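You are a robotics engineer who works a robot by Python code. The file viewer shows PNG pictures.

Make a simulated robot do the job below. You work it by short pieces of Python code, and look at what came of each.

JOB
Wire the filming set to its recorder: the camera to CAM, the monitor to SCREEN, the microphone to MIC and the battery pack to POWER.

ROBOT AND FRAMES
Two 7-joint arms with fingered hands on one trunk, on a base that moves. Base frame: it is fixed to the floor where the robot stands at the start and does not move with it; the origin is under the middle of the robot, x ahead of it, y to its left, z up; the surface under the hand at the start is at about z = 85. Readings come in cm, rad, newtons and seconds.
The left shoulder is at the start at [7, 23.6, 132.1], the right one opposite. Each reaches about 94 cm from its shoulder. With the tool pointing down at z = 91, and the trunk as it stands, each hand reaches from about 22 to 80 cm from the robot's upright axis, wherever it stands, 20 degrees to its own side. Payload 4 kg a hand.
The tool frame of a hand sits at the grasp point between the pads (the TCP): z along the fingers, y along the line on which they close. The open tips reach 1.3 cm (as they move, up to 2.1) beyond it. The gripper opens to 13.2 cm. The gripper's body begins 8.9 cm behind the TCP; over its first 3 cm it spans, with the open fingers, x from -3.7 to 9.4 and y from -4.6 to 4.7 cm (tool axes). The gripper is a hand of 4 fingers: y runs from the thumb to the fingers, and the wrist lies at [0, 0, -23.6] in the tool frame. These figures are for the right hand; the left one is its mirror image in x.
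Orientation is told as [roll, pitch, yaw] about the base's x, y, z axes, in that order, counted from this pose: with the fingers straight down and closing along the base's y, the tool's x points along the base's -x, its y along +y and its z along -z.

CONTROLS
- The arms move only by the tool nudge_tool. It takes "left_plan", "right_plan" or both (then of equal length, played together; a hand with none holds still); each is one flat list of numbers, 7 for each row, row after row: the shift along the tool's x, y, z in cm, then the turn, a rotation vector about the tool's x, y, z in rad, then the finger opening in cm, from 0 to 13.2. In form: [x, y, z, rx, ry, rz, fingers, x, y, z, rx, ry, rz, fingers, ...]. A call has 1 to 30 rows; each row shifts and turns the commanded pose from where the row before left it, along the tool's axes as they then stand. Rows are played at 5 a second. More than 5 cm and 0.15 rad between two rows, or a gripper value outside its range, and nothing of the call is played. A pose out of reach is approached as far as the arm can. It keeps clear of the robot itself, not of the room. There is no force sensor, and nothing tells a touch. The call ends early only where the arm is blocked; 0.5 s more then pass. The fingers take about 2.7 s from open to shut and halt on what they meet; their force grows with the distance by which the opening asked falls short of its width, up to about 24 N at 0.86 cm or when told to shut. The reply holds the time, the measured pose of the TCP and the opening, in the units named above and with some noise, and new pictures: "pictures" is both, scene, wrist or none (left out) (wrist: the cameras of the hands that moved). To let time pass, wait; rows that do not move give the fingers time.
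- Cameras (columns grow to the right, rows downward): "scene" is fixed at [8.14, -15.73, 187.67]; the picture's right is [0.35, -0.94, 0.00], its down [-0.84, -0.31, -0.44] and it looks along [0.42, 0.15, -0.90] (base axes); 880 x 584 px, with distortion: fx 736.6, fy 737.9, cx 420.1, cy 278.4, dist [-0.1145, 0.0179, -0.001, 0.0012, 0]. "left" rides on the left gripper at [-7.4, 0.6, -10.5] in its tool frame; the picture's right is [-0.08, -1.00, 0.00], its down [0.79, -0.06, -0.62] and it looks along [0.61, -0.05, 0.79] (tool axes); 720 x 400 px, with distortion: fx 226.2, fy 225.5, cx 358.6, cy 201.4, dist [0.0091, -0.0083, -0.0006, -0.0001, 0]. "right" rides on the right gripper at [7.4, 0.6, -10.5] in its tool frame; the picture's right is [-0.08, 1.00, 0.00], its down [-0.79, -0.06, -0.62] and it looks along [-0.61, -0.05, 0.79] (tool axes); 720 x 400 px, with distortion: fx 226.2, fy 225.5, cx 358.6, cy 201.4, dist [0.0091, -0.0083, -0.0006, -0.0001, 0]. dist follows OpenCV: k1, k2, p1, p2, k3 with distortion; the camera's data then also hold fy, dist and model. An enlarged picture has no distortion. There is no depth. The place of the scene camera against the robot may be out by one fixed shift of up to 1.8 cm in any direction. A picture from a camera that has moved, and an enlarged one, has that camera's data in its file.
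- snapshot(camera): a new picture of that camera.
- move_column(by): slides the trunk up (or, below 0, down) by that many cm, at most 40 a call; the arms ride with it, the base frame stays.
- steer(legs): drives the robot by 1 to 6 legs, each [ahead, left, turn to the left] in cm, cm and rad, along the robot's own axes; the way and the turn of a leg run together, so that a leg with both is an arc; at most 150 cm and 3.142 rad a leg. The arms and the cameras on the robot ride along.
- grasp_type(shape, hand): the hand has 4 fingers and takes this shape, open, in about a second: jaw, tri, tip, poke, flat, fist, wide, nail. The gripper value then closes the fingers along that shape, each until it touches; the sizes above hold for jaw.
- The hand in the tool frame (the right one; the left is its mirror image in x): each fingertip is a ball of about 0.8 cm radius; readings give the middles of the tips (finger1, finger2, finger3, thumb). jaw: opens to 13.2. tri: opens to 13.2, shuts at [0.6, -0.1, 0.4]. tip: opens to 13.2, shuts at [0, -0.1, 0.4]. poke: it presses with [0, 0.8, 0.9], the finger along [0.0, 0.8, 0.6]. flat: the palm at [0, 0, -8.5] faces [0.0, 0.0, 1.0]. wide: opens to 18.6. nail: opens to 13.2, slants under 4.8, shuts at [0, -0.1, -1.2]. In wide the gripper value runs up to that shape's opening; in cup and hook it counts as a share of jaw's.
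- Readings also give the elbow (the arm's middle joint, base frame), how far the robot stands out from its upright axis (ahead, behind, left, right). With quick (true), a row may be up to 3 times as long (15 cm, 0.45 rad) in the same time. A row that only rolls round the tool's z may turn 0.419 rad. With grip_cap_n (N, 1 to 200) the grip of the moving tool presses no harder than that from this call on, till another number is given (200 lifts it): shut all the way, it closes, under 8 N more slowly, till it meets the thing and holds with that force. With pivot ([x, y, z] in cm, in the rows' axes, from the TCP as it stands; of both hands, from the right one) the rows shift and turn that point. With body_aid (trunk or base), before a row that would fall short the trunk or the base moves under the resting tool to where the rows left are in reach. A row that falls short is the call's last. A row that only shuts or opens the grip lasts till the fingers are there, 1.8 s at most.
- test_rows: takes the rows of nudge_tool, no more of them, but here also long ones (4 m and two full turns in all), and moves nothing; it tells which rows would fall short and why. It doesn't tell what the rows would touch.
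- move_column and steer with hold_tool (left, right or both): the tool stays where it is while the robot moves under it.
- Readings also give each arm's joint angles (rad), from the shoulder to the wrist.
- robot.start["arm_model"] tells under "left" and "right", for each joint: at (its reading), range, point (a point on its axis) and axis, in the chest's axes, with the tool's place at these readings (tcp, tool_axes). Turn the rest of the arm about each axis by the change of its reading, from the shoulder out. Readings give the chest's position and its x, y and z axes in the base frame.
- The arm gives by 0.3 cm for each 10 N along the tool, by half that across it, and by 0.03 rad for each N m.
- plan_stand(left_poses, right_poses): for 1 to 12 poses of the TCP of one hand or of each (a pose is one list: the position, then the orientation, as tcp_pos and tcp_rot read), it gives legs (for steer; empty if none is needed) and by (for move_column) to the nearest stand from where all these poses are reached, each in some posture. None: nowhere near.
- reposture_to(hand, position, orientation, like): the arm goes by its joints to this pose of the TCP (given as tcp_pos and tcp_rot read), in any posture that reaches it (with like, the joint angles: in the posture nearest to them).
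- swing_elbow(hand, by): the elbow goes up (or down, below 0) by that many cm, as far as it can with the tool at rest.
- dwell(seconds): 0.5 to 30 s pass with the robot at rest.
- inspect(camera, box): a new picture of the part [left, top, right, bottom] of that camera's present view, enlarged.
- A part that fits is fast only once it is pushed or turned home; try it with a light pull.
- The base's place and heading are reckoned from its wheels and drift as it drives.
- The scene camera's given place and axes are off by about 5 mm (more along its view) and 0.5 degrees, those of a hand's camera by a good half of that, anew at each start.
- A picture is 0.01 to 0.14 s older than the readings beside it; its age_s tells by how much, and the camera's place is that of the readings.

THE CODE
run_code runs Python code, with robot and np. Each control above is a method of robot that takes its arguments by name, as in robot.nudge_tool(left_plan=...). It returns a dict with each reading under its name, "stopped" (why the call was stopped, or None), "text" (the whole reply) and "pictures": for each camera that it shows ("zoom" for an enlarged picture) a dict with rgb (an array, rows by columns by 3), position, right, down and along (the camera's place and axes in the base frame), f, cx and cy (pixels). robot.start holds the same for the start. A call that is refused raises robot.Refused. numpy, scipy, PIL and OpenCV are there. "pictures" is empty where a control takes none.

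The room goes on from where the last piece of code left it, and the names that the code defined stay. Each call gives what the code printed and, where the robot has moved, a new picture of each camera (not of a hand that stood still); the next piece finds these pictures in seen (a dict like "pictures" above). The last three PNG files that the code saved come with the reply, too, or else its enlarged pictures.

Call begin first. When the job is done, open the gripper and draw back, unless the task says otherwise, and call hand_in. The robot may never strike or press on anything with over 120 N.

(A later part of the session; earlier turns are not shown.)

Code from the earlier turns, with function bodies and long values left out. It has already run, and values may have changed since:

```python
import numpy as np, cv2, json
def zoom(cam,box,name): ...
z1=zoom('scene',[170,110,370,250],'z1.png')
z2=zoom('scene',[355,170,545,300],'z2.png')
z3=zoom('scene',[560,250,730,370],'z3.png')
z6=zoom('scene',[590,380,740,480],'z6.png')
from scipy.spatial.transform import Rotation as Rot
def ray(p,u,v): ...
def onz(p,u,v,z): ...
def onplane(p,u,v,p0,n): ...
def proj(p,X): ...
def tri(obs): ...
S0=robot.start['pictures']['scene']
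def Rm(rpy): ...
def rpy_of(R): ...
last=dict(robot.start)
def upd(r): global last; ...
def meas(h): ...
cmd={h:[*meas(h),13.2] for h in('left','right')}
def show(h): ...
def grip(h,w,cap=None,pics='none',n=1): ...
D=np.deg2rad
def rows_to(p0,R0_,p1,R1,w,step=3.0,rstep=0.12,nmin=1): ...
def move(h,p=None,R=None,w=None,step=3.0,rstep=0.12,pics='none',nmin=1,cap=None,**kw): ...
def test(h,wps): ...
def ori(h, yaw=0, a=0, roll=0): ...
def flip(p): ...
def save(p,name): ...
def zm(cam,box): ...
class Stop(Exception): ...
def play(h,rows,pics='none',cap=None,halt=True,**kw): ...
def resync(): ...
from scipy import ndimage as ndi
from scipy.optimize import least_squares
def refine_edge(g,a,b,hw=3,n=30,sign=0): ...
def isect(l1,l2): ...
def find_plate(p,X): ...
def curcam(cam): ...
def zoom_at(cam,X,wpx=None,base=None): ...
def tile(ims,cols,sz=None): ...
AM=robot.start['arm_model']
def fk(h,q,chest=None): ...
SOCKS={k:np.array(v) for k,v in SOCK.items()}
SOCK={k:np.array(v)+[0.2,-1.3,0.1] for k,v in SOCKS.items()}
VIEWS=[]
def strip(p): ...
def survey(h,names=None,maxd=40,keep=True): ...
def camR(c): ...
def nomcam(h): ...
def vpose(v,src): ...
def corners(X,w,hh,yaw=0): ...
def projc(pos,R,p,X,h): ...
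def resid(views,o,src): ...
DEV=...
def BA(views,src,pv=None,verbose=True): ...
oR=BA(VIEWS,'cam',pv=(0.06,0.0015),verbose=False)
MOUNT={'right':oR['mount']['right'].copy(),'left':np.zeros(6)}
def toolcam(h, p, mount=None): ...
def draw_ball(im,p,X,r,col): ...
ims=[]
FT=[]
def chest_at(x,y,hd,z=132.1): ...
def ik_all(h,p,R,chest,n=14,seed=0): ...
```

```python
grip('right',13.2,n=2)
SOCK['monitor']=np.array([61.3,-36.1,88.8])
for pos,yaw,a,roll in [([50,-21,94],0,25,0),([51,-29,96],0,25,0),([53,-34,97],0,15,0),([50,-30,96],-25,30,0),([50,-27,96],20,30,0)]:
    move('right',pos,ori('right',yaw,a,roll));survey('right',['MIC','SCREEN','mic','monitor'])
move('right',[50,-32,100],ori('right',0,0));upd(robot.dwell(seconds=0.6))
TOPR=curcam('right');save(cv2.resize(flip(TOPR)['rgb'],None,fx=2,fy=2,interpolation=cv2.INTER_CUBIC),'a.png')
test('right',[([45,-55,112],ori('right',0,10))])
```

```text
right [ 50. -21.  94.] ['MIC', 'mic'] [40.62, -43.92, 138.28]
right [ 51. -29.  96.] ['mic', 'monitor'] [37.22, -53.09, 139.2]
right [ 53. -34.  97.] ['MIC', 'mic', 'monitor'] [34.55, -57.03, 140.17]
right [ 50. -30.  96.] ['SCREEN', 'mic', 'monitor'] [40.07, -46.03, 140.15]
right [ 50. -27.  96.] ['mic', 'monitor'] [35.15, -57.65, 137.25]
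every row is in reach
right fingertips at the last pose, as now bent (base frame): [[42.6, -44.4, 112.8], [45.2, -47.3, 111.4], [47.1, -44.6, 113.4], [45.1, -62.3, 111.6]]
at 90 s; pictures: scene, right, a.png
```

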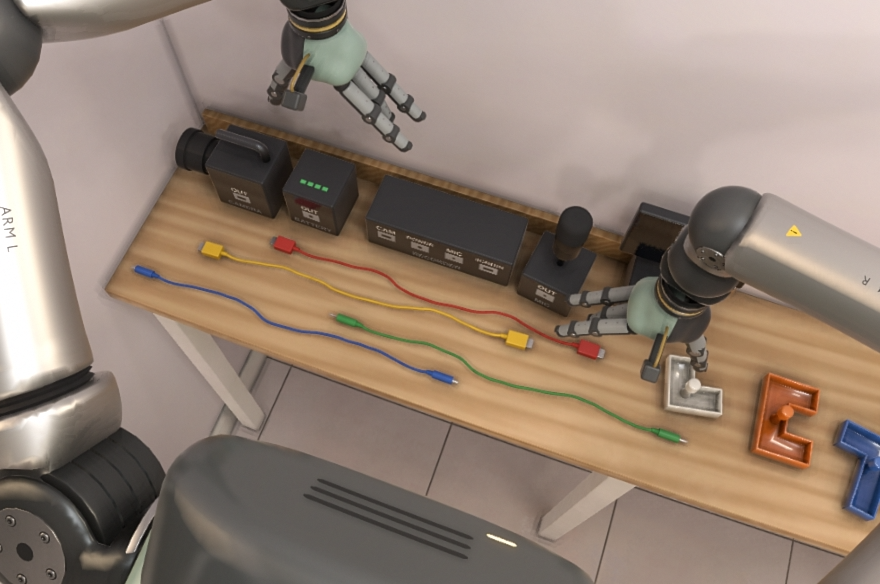

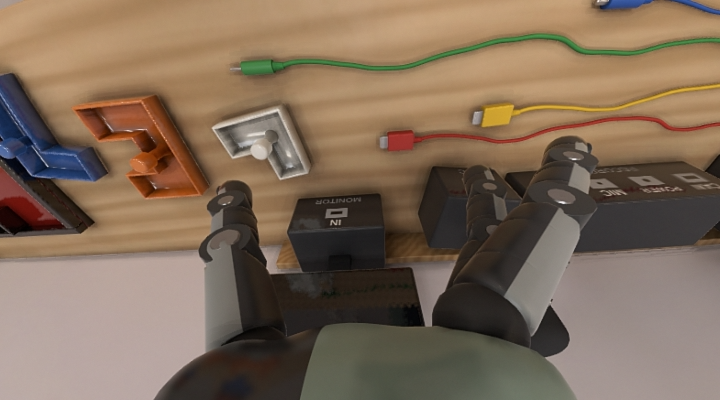

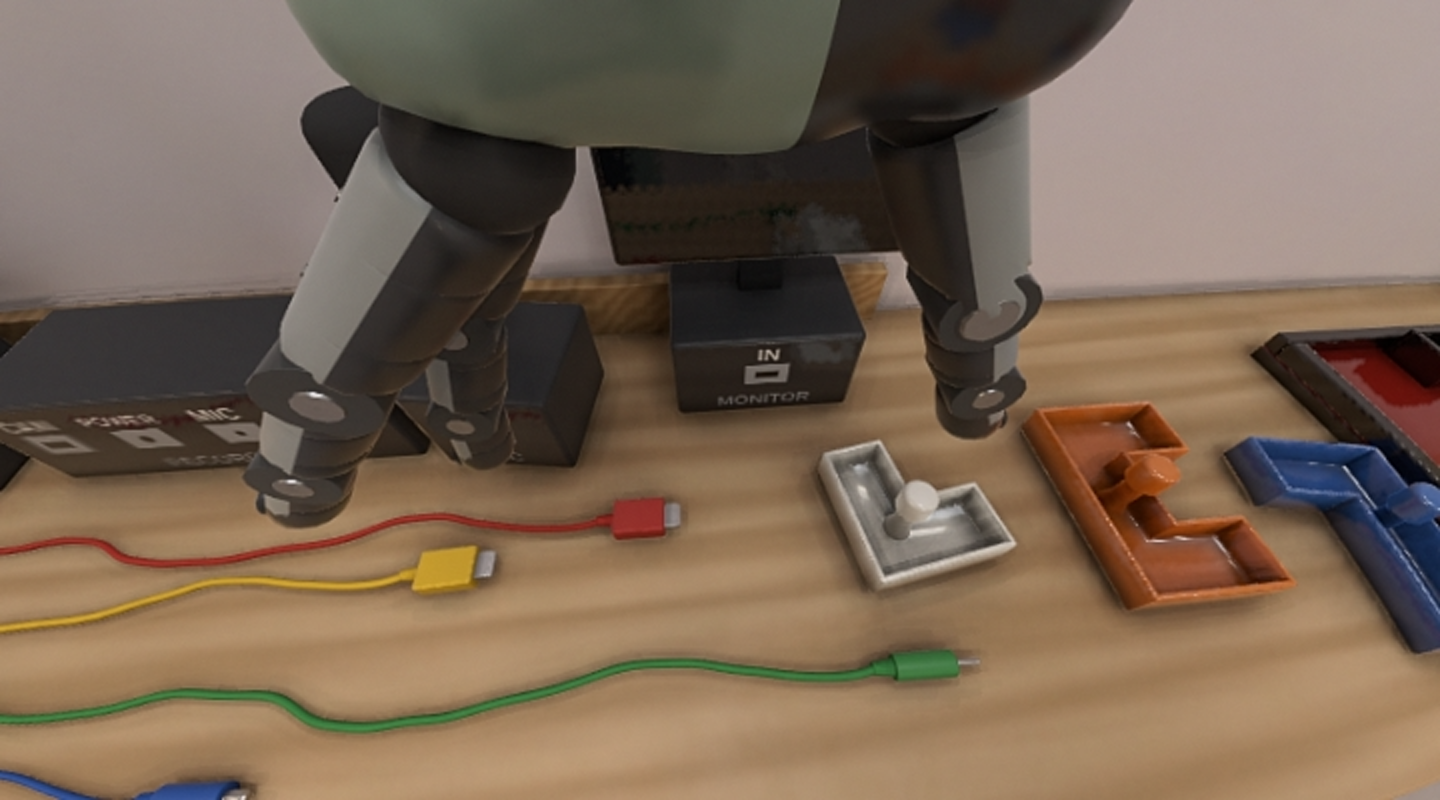

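```python
PV={'redR':[],'yelR':[],'grnR':[]}
PX={'redR':[53.3,-27.7,85.9],'yelR':[49,-17.2,85.9],'grnR':[44.4,-42,85.9]}
def grab(keys,h='right'):
    upd(robot.dwell(seconds=0.6));b=curcam(h)
    for k in keys:
        p=zoom_at(h,PX[k],base=b)
        if p is not None: PV[k].append(p)
grab(PV.keys())
move('right',[53,-26,95],ori('right',0,5));grab(['redR','yelR']);survey('right',['mic','monitor'])
move('right',[47,-24,92],ori('right',0,25));grab(['redR','yelR']);survey('right',['mic','monitor'])
move('right',[48,-27,95],ori('right',-30,20));grab(['redR','grnR']);survey('right',['mic','monitor'])
move('right',[46,-38,96],ori('right',0,0));grab(['redR','grnR']);survey('right',['mic','monitor'])
move('right',[41,-39,94],ori('right',0,22));grab(['redR','grnR']);survey('right',['mic','monitor'])
save(tile([p['rgb'][:396,:720] for p in PV['redR']],2),'a.png')
save(tile([p['rgb'][:396,:720] for p in PV['yelR']+PV['grnR']],2),'b.png')
```

```text
right [ 53. -26.  95.] ['mic', 'monitor'] [39.25, -49.05, 138.45]
right [ 47. -24.  92.] ['mic', 'monitor'] [40.65, -46.92, 136.62]
right [ 48. -27.  95.] ['monitor'] [40.3, -46.01, 138.45]
right [ 46. -38.  96.] ['monitor'] [32.3, -59.91, 139.26]
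right [ 41. -39.  94.] ['monitor'] [28.06, -65.11, 134.36]
at 105 s; pictures: scene, right, a.png, b.png
```

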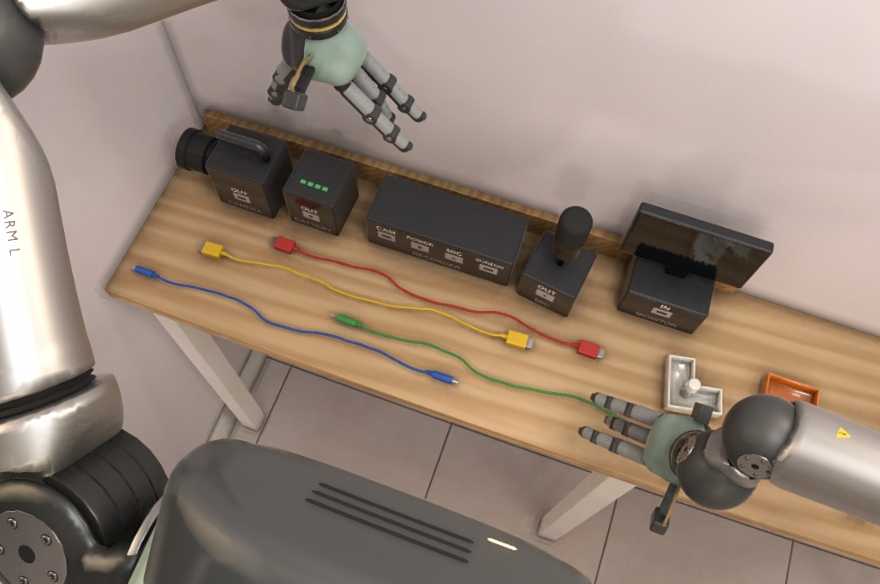

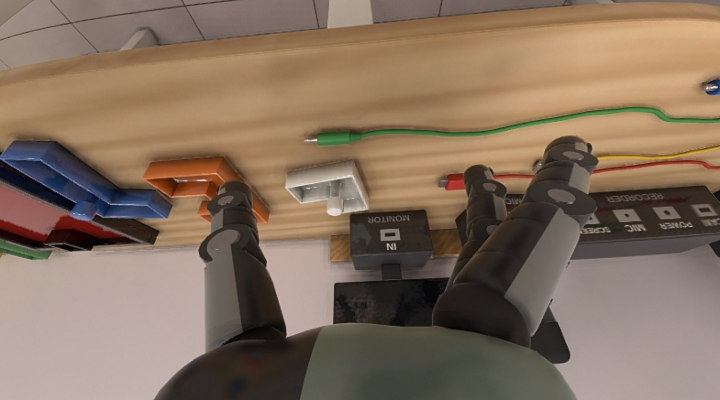

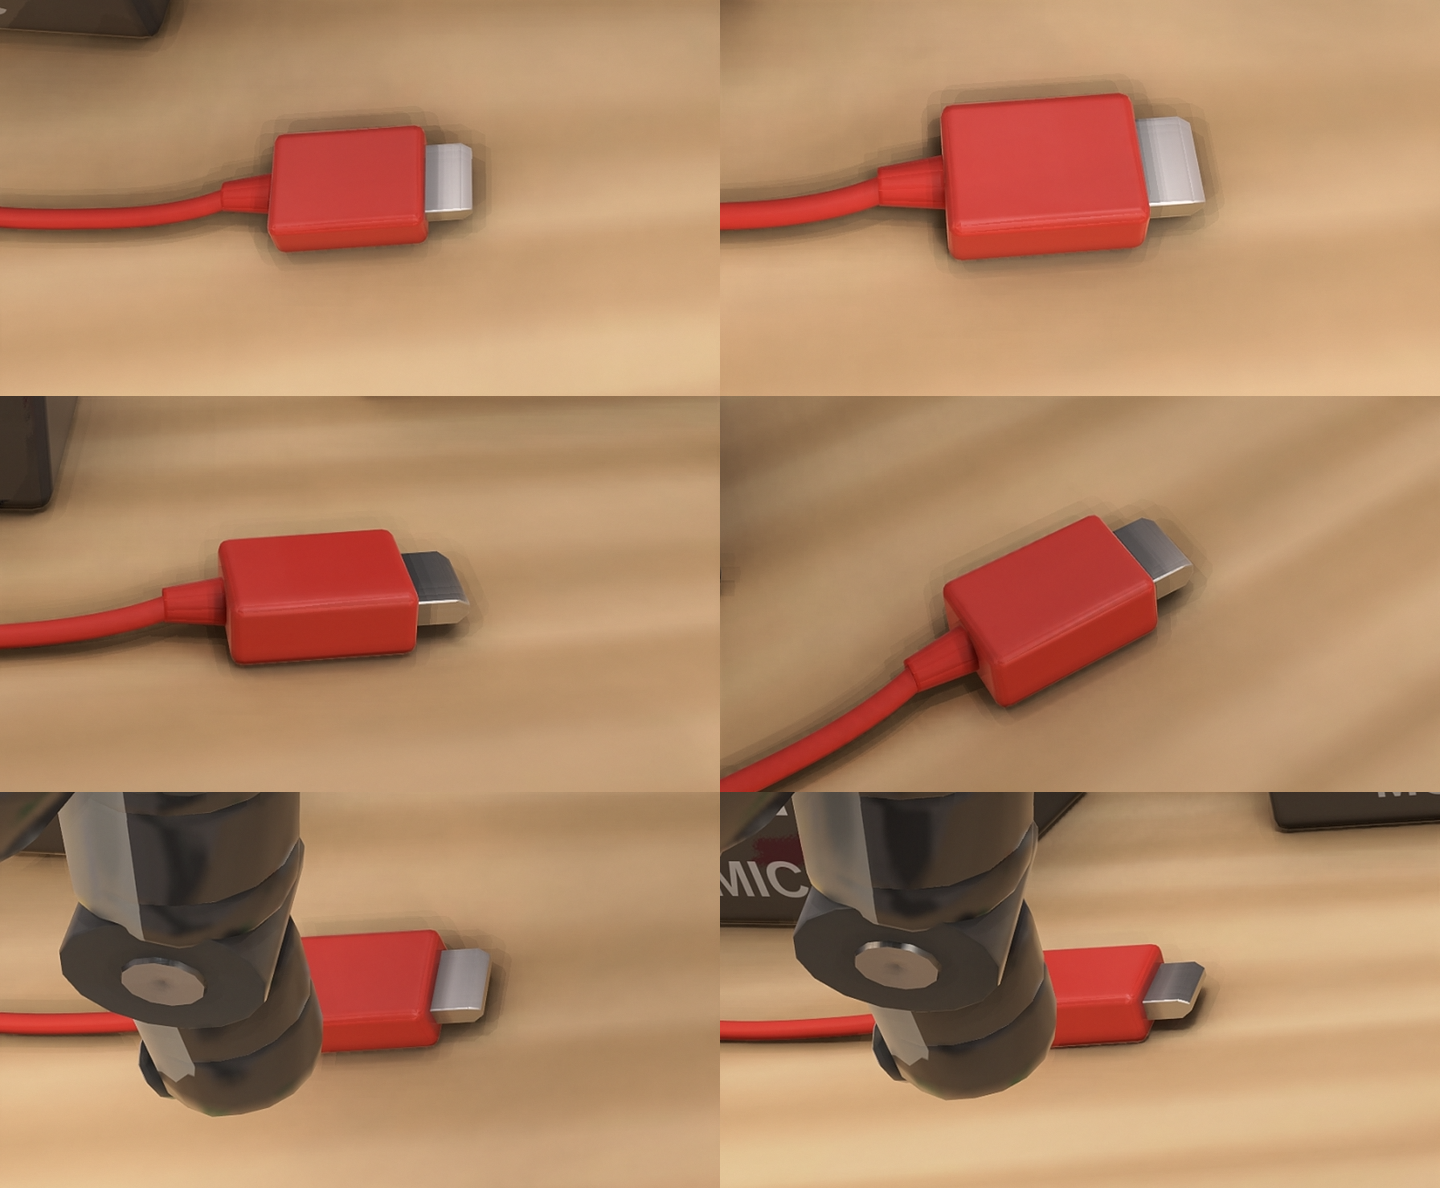

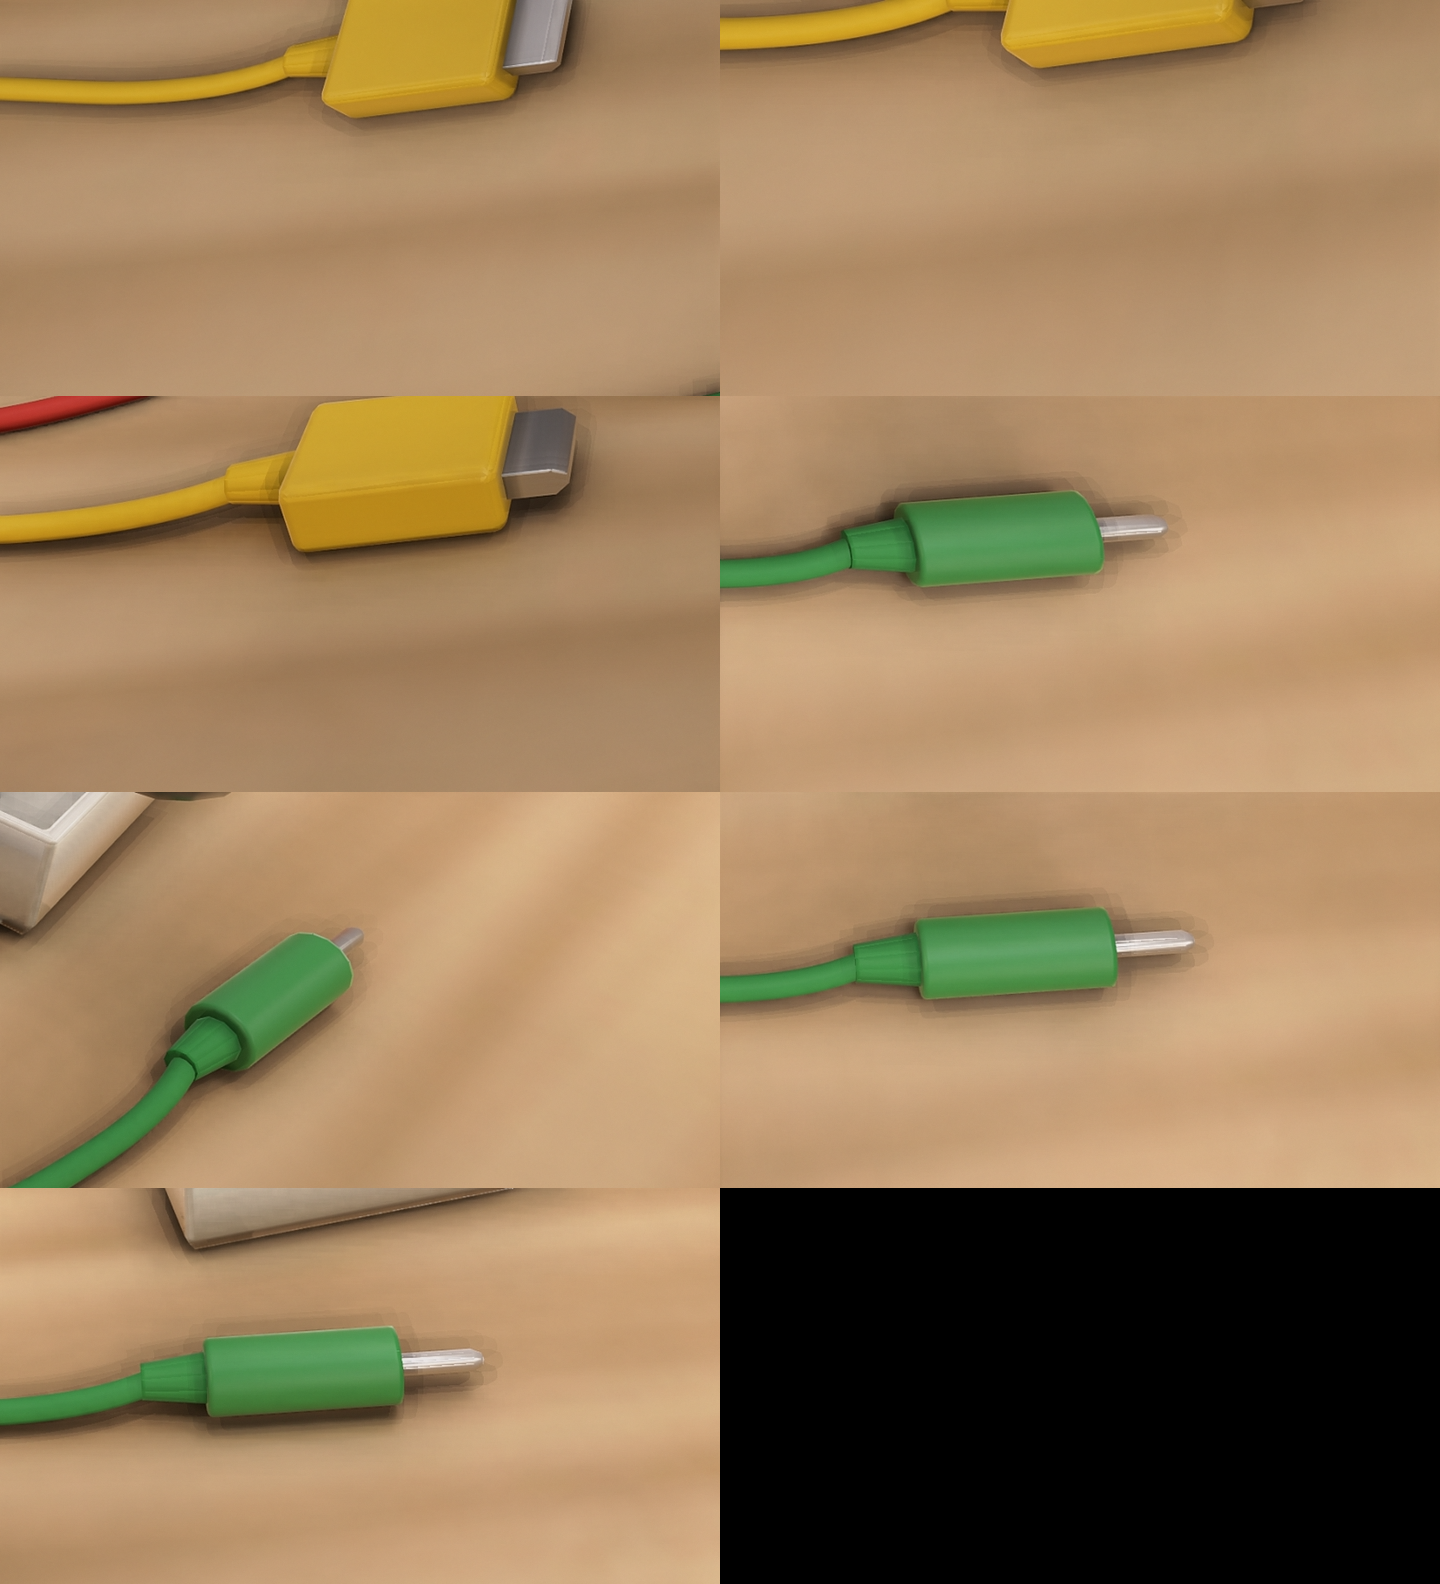

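```python
move('right',[42,-48,108],ori('right',0,15))
def wallgap():
    x,y,hd=last['robot x, y, heading']
    g=48.0-(last['left_elbow'][1]+8.7)
    if abs(hd)<0.05: g=min(g,48.0-(y+last['stands out'][2]))
    return g
def lmove(p=None,R=None,w=None,step=3.0,rstep=0.12,lim=3.0,**kw):
    h='left';p=cmd[h][0] if p is None else np.array(p,float);R=cmd[h][1] if R is None else R;w=cmd[h][2] if w is None else w
    rows=rows_to(cmd[h][0],cmd[h][1],p,R,w,step,rstep);i=0;r=None
    while i<len(rows):
        g0=wallgap();n=int(np.clip((g0-lim)/4.5,1,6))
        r=play(h,rows[i:i+n],**kw);i+=n
        if wallgap()<lim and wallgap()<g0-0.1: show('left');raise Stop('left elbow near the wall %.1f'%wallgap())
    return r
def mv(h,*a,**k): return lmove(*a,**k) if h=='left' else move(h,*a,**k)
SOCK['camera']=SOCKS['camera']+[0.1,-1.85,0.3];SOCK['battery']=SOCKS['battery']+[0.1,-1.85,0.3]
v=survey('scene')
lmove([52,3,110],ori('left',0,15));show('left');print(wallgap())
lmove([49,0,96],ori('left',0,25));show('left');print(wallgap())
survey('left',['battery','CAM','POWER','MIC','SCREEN','mic'])
```

```text
scene  ['camera', 'battery', 'CAM', 'POWER', 'MIC', 'SCREEN', 'mic', 'monitor'] 
left pos [ 52.     3.26 110.15] rot [0.001, 0.26, 3.138] w 13.19 cmd [ 52.   3. 110.] j [2.197, 0.63, -2.1, 2.103, -1.161, 0.099, 1.415] elb [31.88, 27.86, 148.54] t 112.0
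11.439999999999998
left pos [49.18  0.29 96.02] rot [0.002, 0.437, -3.14] w 13.19 cmd [49.  0. 96.] j [1.873, 0.501, -2.213, 2.21, -1.035, -0.503, 1.611] elb [37.77, 24.06, 140.04] t 115.4
15.240000000000002
left [49.  0. 96.] ['battery', 'CAM', 'POWER', 'MIC', 'SCREEN'] [37.77, 24.06, 140.04]
at 116 s; pictures: scene, right, left, 272_zoom.png, 273_zoom.png, 274_zoom.png
```

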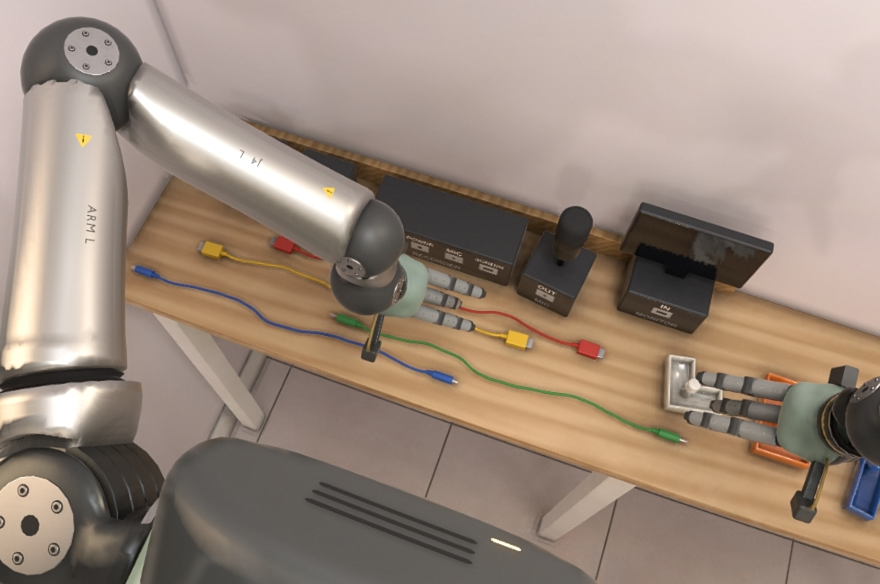

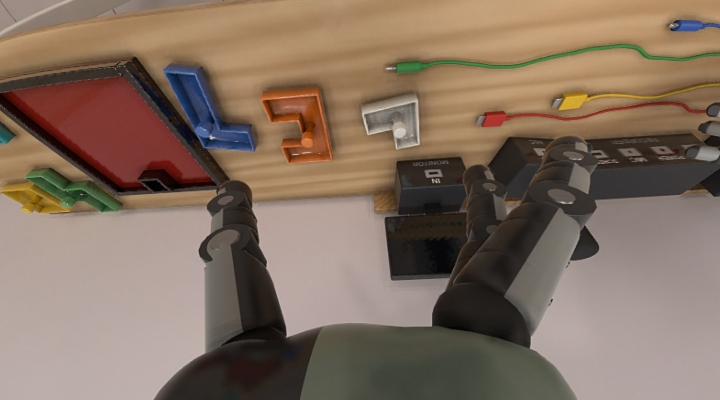

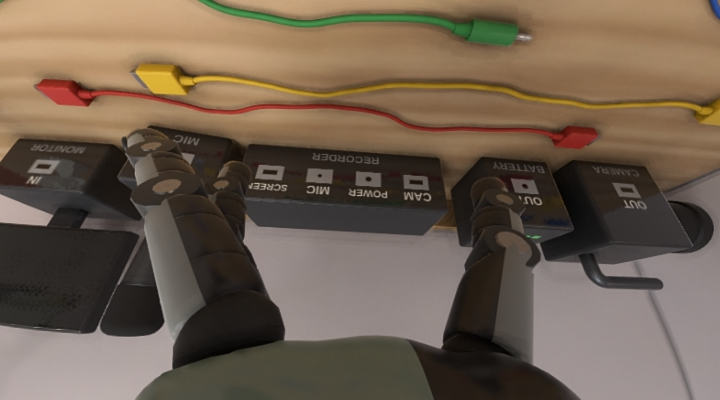

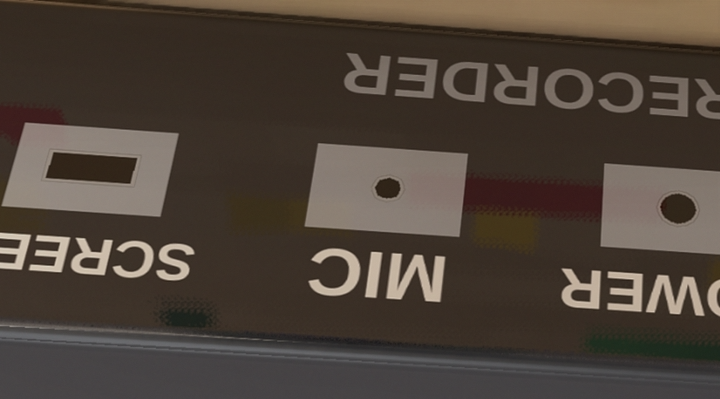

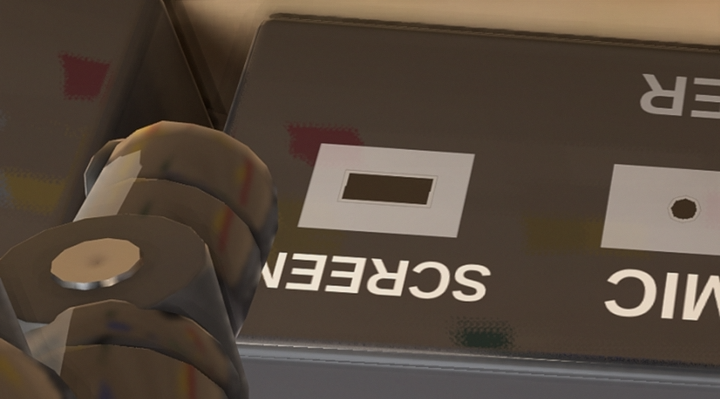

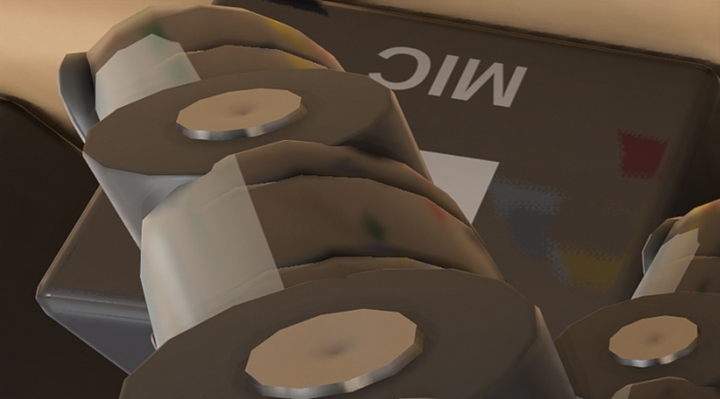

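```python
ALL=['camera','battery','CAM','POWER','MIC','SCREEN','mic']
for pos,yaw,a,roll in [([52,5,92],0,25,0),([50,8,96],30,28,0),([48,-2,97],0,8,0),([49,-3,95],-30,25,0),([49,-5,96],0,40,0),([49,-3,96],0,25,20),([49,-6,96],0,25,-18),([51,-9,92],0,28,0)]:
    lmove(pos,ori('left',yaw,a,roll));survey('left',ALL,maxd=38)
lmove([48,-14,100],ori('left',0,25));survey('left',['MIC','SCREEN','mic','monitor'])
oA=BA(VIEWS,'cam',pv=(0.06,0.0015))
save(np.zeros((8,8,3),np.uint8),'a.png')
```

```text
left [52.  5. 92.] ['camera', 'CAM', 'POWER', 'mic'] [35.0, 30.29, 134.86]
left [50.  8. 96.] ['camera', 'battery', 'CAM', 'POWER', 'MIC', 'SCREEN'] [37.81, 24.95, 138.25]
left [48. -2. 97.] ['CAM', 'POWER', 'MIC', 'SCREEN'] [38.27, 23.9, 138.93]
left [49. -3. 95.] ['CAM', 'POWER', 'MIC', 'SCREEN', 'mic'] [35.31, 29.86, 136.31]
left [49. -5. 96.] ['battery', 'CAM', 'POWER', 'MIC', 'SCREEN', 'mic'] [41.18, 15.45, 136.33]
left [49. -3. 96.] ['battery', 'POWER', 'MIC', 'SCREEN'] [40.57, 7.64, 142.05]
left [49. -6. 96.] ['battery', 'POWER', 'MIC', 'SCREEN'] [36.43, 28.54, 137.35]
left [51. -9. 92.] ['battery', 'POWER', 'MIC', 'SCREEN'] [41.48, 14.53, 135.99]
left [ 48. -14. 100.] ['MIC', 'SCREEN', 'mic'] [40.71, 10.85, 141.35]
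cam rms 14.262140169157595 max 373.9921122801468 plate [2.817 1.831] yaw {'battery': -1.38, 'camera': -0.64, 'mic': -8.57, 'monitor': -0.02, 'rec': 0.0}
{'CAM': array([59.231,  6.866, 88.818]), 'MIC': array([59.238, -3.932, 88.816]), 'POWER': array([59.232,  1.463, 88.817]), 'SCREEN': array([59.24 , -9.331, 88.815]), 'battery': array([58.516, 19.08 , 88.818]), 'camera': array([57.828, 30.691, 88.836]), 'mic': array([ 58.036, -18.43 ,  88.797]), 'monitor': array([ 61.283, -35.364,  88.795])}
{'left': array([-0.477, -0.031, -0.063, -0.006,  0.003, -0.001]), 'right': array([ 0.168, -0.041, -0.685,  0.005,  0.004,  0.002]), 'scene': array([ 0.768, -0.084,  1.654, -0.004,  0.007, -0.   ])}
[[ 0.028  0.068 -0.073 -0.126  0.11  -0.038]
 [ 0.013  0.046 -0.049  0.044 -0.053  0.063]
 [ 0.057  0.015 -0.106 -0.073 -0.033 -0.008]
 [-0.012 -0.024  0.039  0.048 -0.124 -0.125]
 [ 0.01   0.017  0.008  0.119 -0.028 -0.032]
 [-0.036 -0.027 -0.067  0.137  0.    -0.074]
 [-0.012  0.08  -0.03   0.181 -0.069  0.08 ]
 [ 0.069  0.048 -0.084 -0.033 -0.025  0.07 ]
 [-0.06   0.011  0.052 -0.03  -0.145  0.051]
 [-0.135 -0.206  0.013  0.371 -0.039  0.372]
 [-0.062 -0.029  0.138  0.003  0.063 -0.04 ]
 [ 0.047  0.025  0.059 -0.036  0.118  0.013]
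 [ 0.018 -0.021  0.015 -0.291  0.047 -0.149]
 [ 0.043  0.032  0.046 -0.001  0.014  0.035]
 [ 0.034  0.029 -0.073 -0.005  0.179  0.029]
 [-0.15  -0.035  0.021 -0.177  0.081  0.05 ]
 [-0.084 -0.01   0.076 -0.041  0.035 -0.093]
 [ 0.048 -0.006  0.024 -0.007 -0.023 -0.024]
 [ 0.029  0.018 -0.019  0.016  0.046  0.013]
 [-0.    -0.    -0.    -0.    -0.    -0.   ]
 [ 0.035  0.052  0.013  0.07  -0.119 -0.087]
 [ 0.051 -0.124  0.08   0.023  0.007  0.042]
 [-0.032 -0.041 -0.048 -0.157 -0.025  0.017]
 [-0.057 -0.065  0.09  -0.104 -0.089  0.124]
 [ 0.088  0.024 -0.045  0.147 -0.103  0.047]
 [ 0.128  0.069  0.036 -0.039 -0.065 -0.111]
 [-0.006 -0.041  0.024  0.09  -0.089  0.137]
 [-0.045  0.037 -0.098  0.139  0.097 -0.087]
 [-0.038 -0.114 -0.011 -0.062  0.008 -0.145]
 [-0.022  0.033 -0.024 -0.07   0.102  0.039]]
at 144 s; pictures: scene, left, a.png
```

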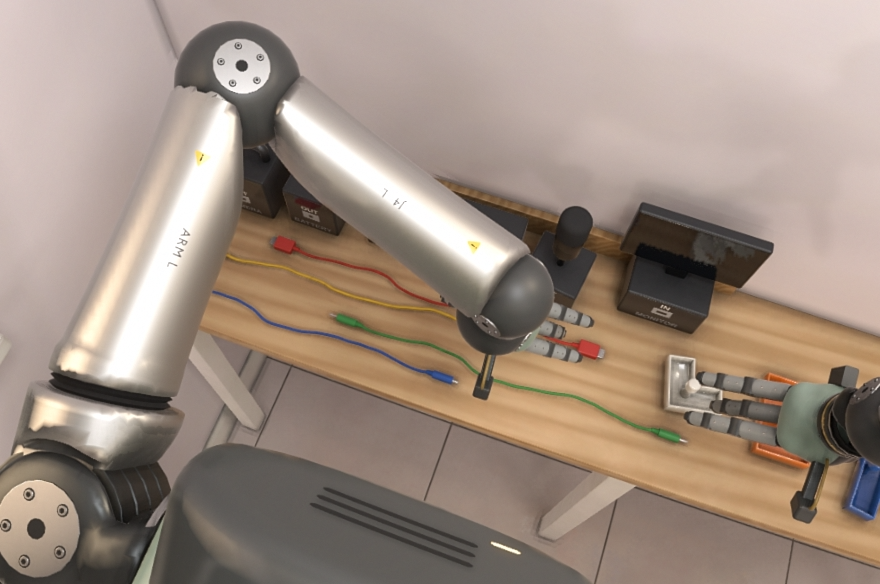

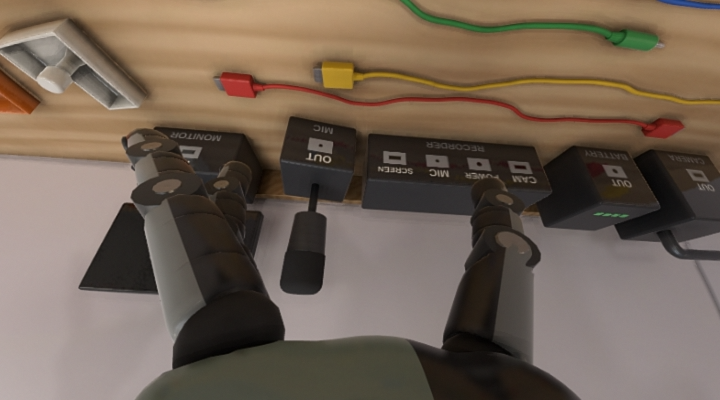

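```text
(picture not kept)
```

```python
def prune(views,o,th=4):
    k=0
    for i,v in enumerate(views):
        keep=[]
        for ob in v['obs']:
            e=np.abs(o['res'][k:k+8]).max();k+=8
            if e<th: keep.append(ob)
            else: print('drop',i,ob[0],round(e,1))
        v['obs']=keep
prune(VIEWS,oA)
oA=BA(VIEWS,'cam',pv=(0.06,0.0015),verbose=False);print(oA['sock'],oA['mount'])
MOUNT.update(oA['mount']);SOCK.update(oA['sock']);YAW=dict(oA['yaw'])
def fix(h,p):
    # corrected camera pose for a picture; zooms of hand cameras are flipped
    q=dict(p);s=-1 if (h!='scene' and p.get('flipped',('dist' not in p))) else 1
    R=camR({'right':s*np.array(p['right']),'down':s*np.array(p['down']),'along':p['along']});d=MOUNT[h]
    q['position']=np.array(p['position'])+R@d[:3];R=R@Rot.from_rotvec(d[3:]).as_matrix()
    q['right']=s*R[:,0];q['down']=s*R[:,1];q['along']=R[:,2];return q
def feat(rgb,col):
    f=cv2.GaussianBlur(rgb.astype(np.float32),(0,0),0.7);R,G,B=f[...,0],f[...,1],f[...,2];S=R+G+B+30
    if col=='red': return np.clip((R-1.75*G+0.0*B)/S*5+0.4,0,1)
    if col=='yel': return np.clip(((G-B)/S-0.13)/0.14,0,1)
    if col=='grn': return np.clip(((G-R)/S+0.02)/0.16,0,1)
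    if col=='blu': return np.clip(((B-R)/S-0.02)/0.22,0,1)
def sphere_dirs(n=60):
    i=np.arange(n)+.5;ph=np.arccos(1-2*i/n);th=np.pi*(1+5**.5)*i
    return np.c_[np.cos(th)*np.sin(ph),np.sin(th)*np.sin(ph),np.cos(ph)]
SD=np.vstack([sphere_dirs(150),np.eye(3),-np.eye(3)])
# plug frame: origin at the middle of the body's front face, x toward the tip, z up
def body_pts(kind,dim):
    if kind=='flat':
        L,W,H,r=dim
        return np.sign(SD+1e-9)*[L/2-r,W/2-r,H/2-r]+r*SD-[L/2,0,0]
    L,Dm,r=dim;t=np.linspace(0,2*np.pi,48,endpoint=False);P=[]
    for a in np.linspace(0,np.pi/2,4):
        rr=Dm/2-r+r*np.cos(a)
        for x in(-r+r*np.sin(a),-L+r-r*np.sin(a)): P.append(np.c_[np.full(48,x),rr*np.cos(t),rr*np.sin(t)])
    return np.vstack(P)
def projn(p,X):
    c=(X-p['position'])@np.array([p['right'],p['down'],p['along']]).T
    return np.c_[p['cx']+p['f']*c[:,0]/c[:,2],p['cy']+p['f']*c[:,1]/c[:,2]]
def hull_samples(uv,step=4):
    h=cv2.convexHull(uv.astype(np.float32),returnPoints=False)[:,0];H=uv[h];c=H.mean(0)
    Hc=np.vstack([H,H[:1]]);d=np.r_[0,np.cumsum(np.linalg.norm(np.diff(Hc,axis=0),axis=1))]
    s=np.arange(0,d[-1],step);k=np.searchsorted(d,s,side='right')-1;fr=(s-d[k])/(d[k+1]-d[k]+1e-9)
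    i0=h[k];i1=h[(k+1)%len(h)];t=uv[i1]-uv[i0];t/=np.linalg.norm(t,axis=1)[:,None]+1e-9;n=np.c_[t[:,1],-t[:,0]]
    P=uv[i0]*(1-fr[:,None])+uv[i1]*fr[:,None];n*=np.sign(((P-c)*n).sum(1))[:,None]
    return i0,i1,fr,P,n
def search(F,P,n,hw):
    s=np.arange(-hw,hw+.01,0.5);pts=P[:,None]+s[None,:,None]*n[:,None]
    v=ndi.map_coordinates(F,[pts[...,1],pts[...,0]],order=1,mode='nearest')
    off=np.full(len(P),np.nan)
    ins=(pts[...,0].min(1)>1)&(pts[...,1].min(1)>1)&(pts[...,0].max(1)<F.shape[1]-2)&(pts[...,1].max(1)<F.shape[0]-2)
    for i in np.where(ins)[0]:
        k=np.where((v[i,:-1]>=0.5)&(v[i,1:]<0.5))[0]
        if len(k): k=k[np.argmin(np.abs(s[k]))];off[i]=s[k]+0.5*(v[i,k]-0.5)/(v[i,k]-v[i,k+1])
    return off
def fit_sil(pics,col,model,x0,prior=None,hws=(40,20,10,5,3,3),masks=None):
    # model(x,i)->3D points for picture i
    Fs=[feat(p['rgb'],col) for p in pics];x=np.array(x0,float)
    for hw in hws:
        C=[]
        for i,p in enumerate(pics):
            i0,i1,fr,P,n=hull_samples(projn(p,model(x,i)));off=search(Fs[i],P,n,hw);k=~np.isnan(off)
            Q=P+n*np.nan_to_num(off)[:,None]
            if masks is not None and masks[i] is not None:
                qi=np.clip(np.round(Q).astype(int),0,[Fs[i].shape[1]-1,Fs[i].shape[0]-1]);k&=~masks[i][qi[:,1],qi[:,0]]
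            C.append((i0[k],i1[k],fr[k],Q[k],n[k]))
        def f(x,parts=False):
            r=[]
            for i,p in enumerate(pics):
                uv=projn(p,model(x,i));i0,i1,fr,Q,n=C[i]
                r.append(((uv[i0]*(1-fr[:,None])+uv[i1]*fr[:,None]-Q)*n).sum(1))
            if parts: return r
            r=np.concatenate(r);sc=max(hw/5,0.7);r=np.sign(r)*sc*np.sqrt(np.log1p((r/sc)**2))
            return np.r_[r,prior(x)] if prior else r
        x=least_squares(f,x,x_scale='jac',max_nfev=30).x
    r=f(x,True)
    return x,C,[(len(a),round(float(np.median(np.abs(a))),2) if len(a) else None) for a in r]
def draw_fit(p,X,C=None,extra=[]):
    im=p['rgb'].copy()
    for Y in [X]+extra:
        uv=projn(p,Y);h=cv2.convexHull((uv*16).astype(np.int32));cv2.polylines(im,[h],True,(0,255,255),1,cv2.LINE_AA,4)
    if C is not None:
        for q in C[3]: cv2.circle(im,(int(round(q[0])),int(round(q[1]))),1,(255,0,255),-1)
    return im
def Rz(a): return Rot.from_euler('z',a).as_matrix()
pics=[fix('right',p) for p in PV['redR'][:4]]
def model(x,i): return body_pts('flat',x[4:8])@Rz(x[3]).T+x[:3]+x[8+3*i:11+3*i]
x,C,st=fit_sil(pics,'red',model,np.r_[53.3,-28.6,85.8,-np.pi/2,3,2.1,1.1,0.12,np.zeros(12)],prior=lambda x:np.r_[x[8:]/0.03,(x[7]-0.12)/0.02],hws=(60,40,20,10,5,3,3))
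print(x,st);xRedR=x
ims=[draw_fit(p,model(x,i),C[i])[:396] for i,p in enumerate(pics)]
pg=[fix('right',p) for p in PV['grnR']]
def modelg(x,i): return body_pts('round',x[4:7])@Rz(x[3]).T+x[:3]+x[7+3*i:10+3*i]
xg,C,st=fit_sil(pg,'grn',modelg,np.r_[44.4,-42.8,85.8,-np.pi/2,3,1.25,0.1,np.zeros(12)],prior=lambda x:np.r_[x[7:]/0.03,(x[6]-0.1)/0.02],hws=(60,40,20,10,5,3,3))
print(xg,st)
ims+=[draw_fit(p,modelg(xg,i),C[i])[:396] for i,p in enumerate(pg)]
save(tile(ims,2),'a.png')
```

```text
drop 9 MIC 374.0
drop 24 mic 72.4
drop 28 POWER 124.0
cam rms 0.6432156596591758 max 2.223295433940507 plate [2.818 1.832] yaw {'battery': -1.36, 'camera': -0.63, 'mic': -8.57, 'monitor': -0.01, 'rec': 0.02}
{'CAM': array([59.225,  6.867, 88.806]), 'MIC': array([59.234, -3.932, 88.805]), 'POWER': array([59.223,  1.463, 88.808]), 'SCREEN': array([59.235, -9.332, 88.806]), 'battery': array([58.515, 19.087, 88.8  ]), 'camera': array([57.824, 30.7  , 88.82 ]), 'mic': array([ 58.031, -18.433,  88.788]), 'monitor': array([ 61.278, -35.369,  88.788])} {'left': array([-0.472, -0.037, -0.064, -0.006,  0.002, -0.001]), 'right': array([ 0.172, -0.043, -0.687,  0.005,  0.004,  0.002]), 'scene': array([ 0.771, -0.093,  1.64 , -0.004,  0.007, -0.   ])}
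[ 53.495 -28.438  85.447  -1.579   2.98    2.101   1.18    0.195  -0.093  -0.095  -0.062   0.002  -0.025   0.071   0.04    0.068   0.028   0.051   0.053  -0.037] [(106, 0.1), (155, 0.16), (137, 0.21), (142, 0.22)]
[ 44.838 -42.549  85.351  -1.586   3.013   1.165   0.082  -0.082  -0.051  -0.004   0.13    0.038  -0.021  -0.045   0.016  -0.005  -0.003  -0.004   0.03 ] [(121, 0.06), (101, 0.34), (121, 0.14), (120, 0.11)]
at 144 s; pictures: a.png
```

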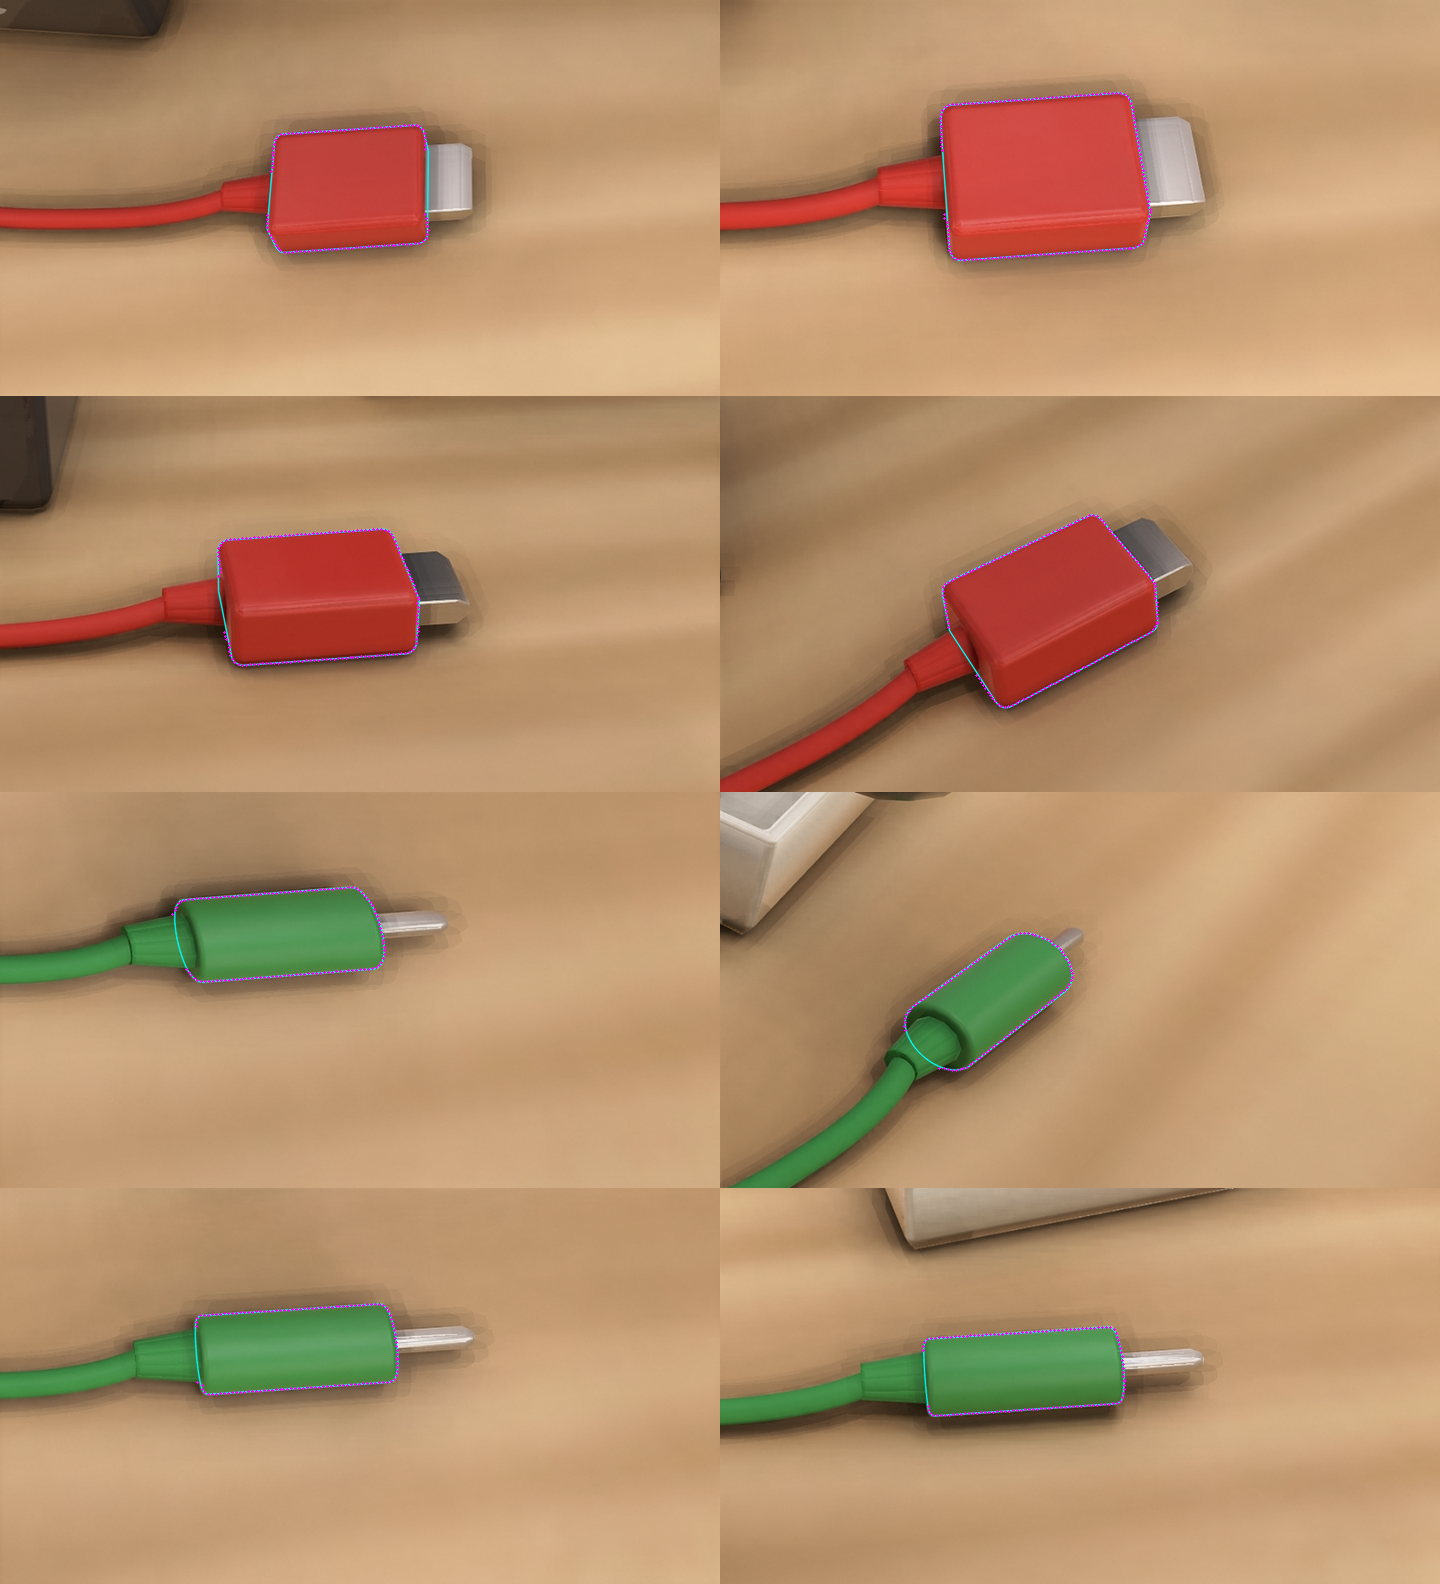

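```python
ZT=84.82
SC=fix('scene',S0)
for n,u,v in [('redL',285,244),('redR',588,349),('yelL',212,249),('yelR',517,340),('grnL',346,320),('grnR',668,435),('bluL',146,272),('bluR',441,377)]:
    print(n,onz(SC,u,v,85.6))
print('table front',onz(SC,107,290,ZT),onz(SC,710,511,ZT))
TR=fix('right',dict(TOPR))
def t2(u,v): return (719-(u-0.5)/2,399-(v-0.5)/2)
z6f=fix('scene',z6)
print('knob',tri([(z6f,590,32),(TR,*t2(918,495))]))
print('white corners',tri([(z6f,447,143),(TR,*t2(880,573))]),tri([(z6f,760,58),(TR,*t2(977,486))]),onz(TR,*t2(826,451),86.4),onz(TR,*t2(880,441),86.4),onz(TR,*t2(1015,542),86.4))
z1f=fix('scene',z1);z2f=fix('scene',z2);z3f=fix('scene',z3)
for n,p,pts,x in [('camera',z1f,[(177,231),(414,309),(243,379),(462,452)],57.85),('battery',z1f,[(499,337),(701,404),(534,458),(725,523)],58.55),('rec',z2f,[(64,214),(76,319)],59.25),('mon',z3f,[(354,199),(742,321),(664,404)],61.3)]:
    print(n,[onplane(p,u,v,[x,0,0],[1,0,0]) for u,v in pts])
print('handle',onplane(z1f,229,82,[62,0,0],[1,0,0]),'cam back top',onz(z1f,278,64,94.8),'lens',onplane(z1f,50,185,[59,0,0],[1,0,0]))
ims=[]
for w in[3.0,1.2]:
    r=grip('left',w,n=3);print(r['left_fingertips'],r['left_width'])
    p=zm('left',[290,140,430,218]);im=p['rgb'].copy()
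    for X in r['left_fingertips']:
        draw_ball(im,toolcam('left',p),np.array(X),0.8,(0,255,0));draw_ball(im,toolcam('left',p,np.zeros(6)),np.array(X),0.8,(255,0,0))
    ims.append(im)
save(cv2.resize(np.vstack(ims),None,fx=1.5,fy=1.5,interpolation=cv2.INTER_CUBIC),'a.png')
for h in cmd:
    T=[(v['tcp'][1].T@(np.array(v['cam']['position'])-v['tcp'][0]),Rot.from_matrix(nomcam(h)[1].T@v['tcp'][1].T@camR(v['cam'])).as_rotvec()) for v in VIEWS if v['h']==h]
    print(h,np.mean([t[0] for t in T],0),np.mean([t[1] for t in T],0),np.std([t[0] for t in T],0),np.std([t[1] for t in T],0))
```

```text
redL [54.115 22.018 85.6  ]
redR [ 53.494 -26.871  85.6  ]
yelL [49.336 32.478 85.6  ]
yelR [ 51.274 -16.629  85.6  ]
grnL [45.56   8.114 85.6  ]
grnR [ 44.843 -40.88   85.6  ]
bluL [42.121 40.43  85.6  ]
bluR [42.088 -8.033 85.6  ]
table front [37.46 45.19 84.82] [ 36.624 -48.974  84.82 ]
knob (array([ 51.453, -41.656,  89.973]), array([0.008, 0.008]))
white corners (array([ 48.608, -39.613,  87.15 ]), array([0.072, 0.072])) (array([ 53.064, -46.447,  87.542]), array([0.23, 0.23])) [ 56.4   -38.771  86.4  ] [ 56.858 -42.351  86.4  ] [ 49.904 -47.769  86.4  ]
camera [array([57.85 , 35.313, 95.436]), array([57.85 , 25.798, 95.296]), array([57.85 , 35.313, 85.333]), array([57.85 , 25.805, 85.23 ])]
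battery [array([58.55 , 22.994, 93.936]), array([58.55 , 15.011, 93.781]), array([58.55 , 23.029, 85.285]), array([58.55 , 14.958, 85.072])]
rec [array([59.25 , 10.022, 92.402]), array([59.25 , 10.031, 85.214])]
mon [array([ 61.3  , -29.575,  91.783]), array([ 61.3  , -41.179,  91.887]), array([ 61.3  , -41.143,  85.292])]
handle [62.    34.179 99.637] cam back top [66.354 35.637 94.8  ] lens [59.    41.737 93.686]
[[-2.31, 9.69, -0.71], [0.05, 2.34, 0.51], [2.34, 9.71, -0.74], [0.0, -2.51, 0.34]] 3.02
[[-2.22, 10.35, -1.27], [0.0, 1.29, 0.46], [2.27, 10.34, -1.29], [-0.07, -1.57, 0.29]] 1.28
left [ -7.494   0.522 -10.528] [-0.003 -0.002  0.   ] [0.111 0.104 0.069] [0.001 0.002 0.001]
right [  7.407   0.494 -10.476] [-0.003  0.002 -0.   ] [0.073 0.074 0.104] [0.001 0.001 0.001]
at 149 s; pictures: scene, left, a.png
```

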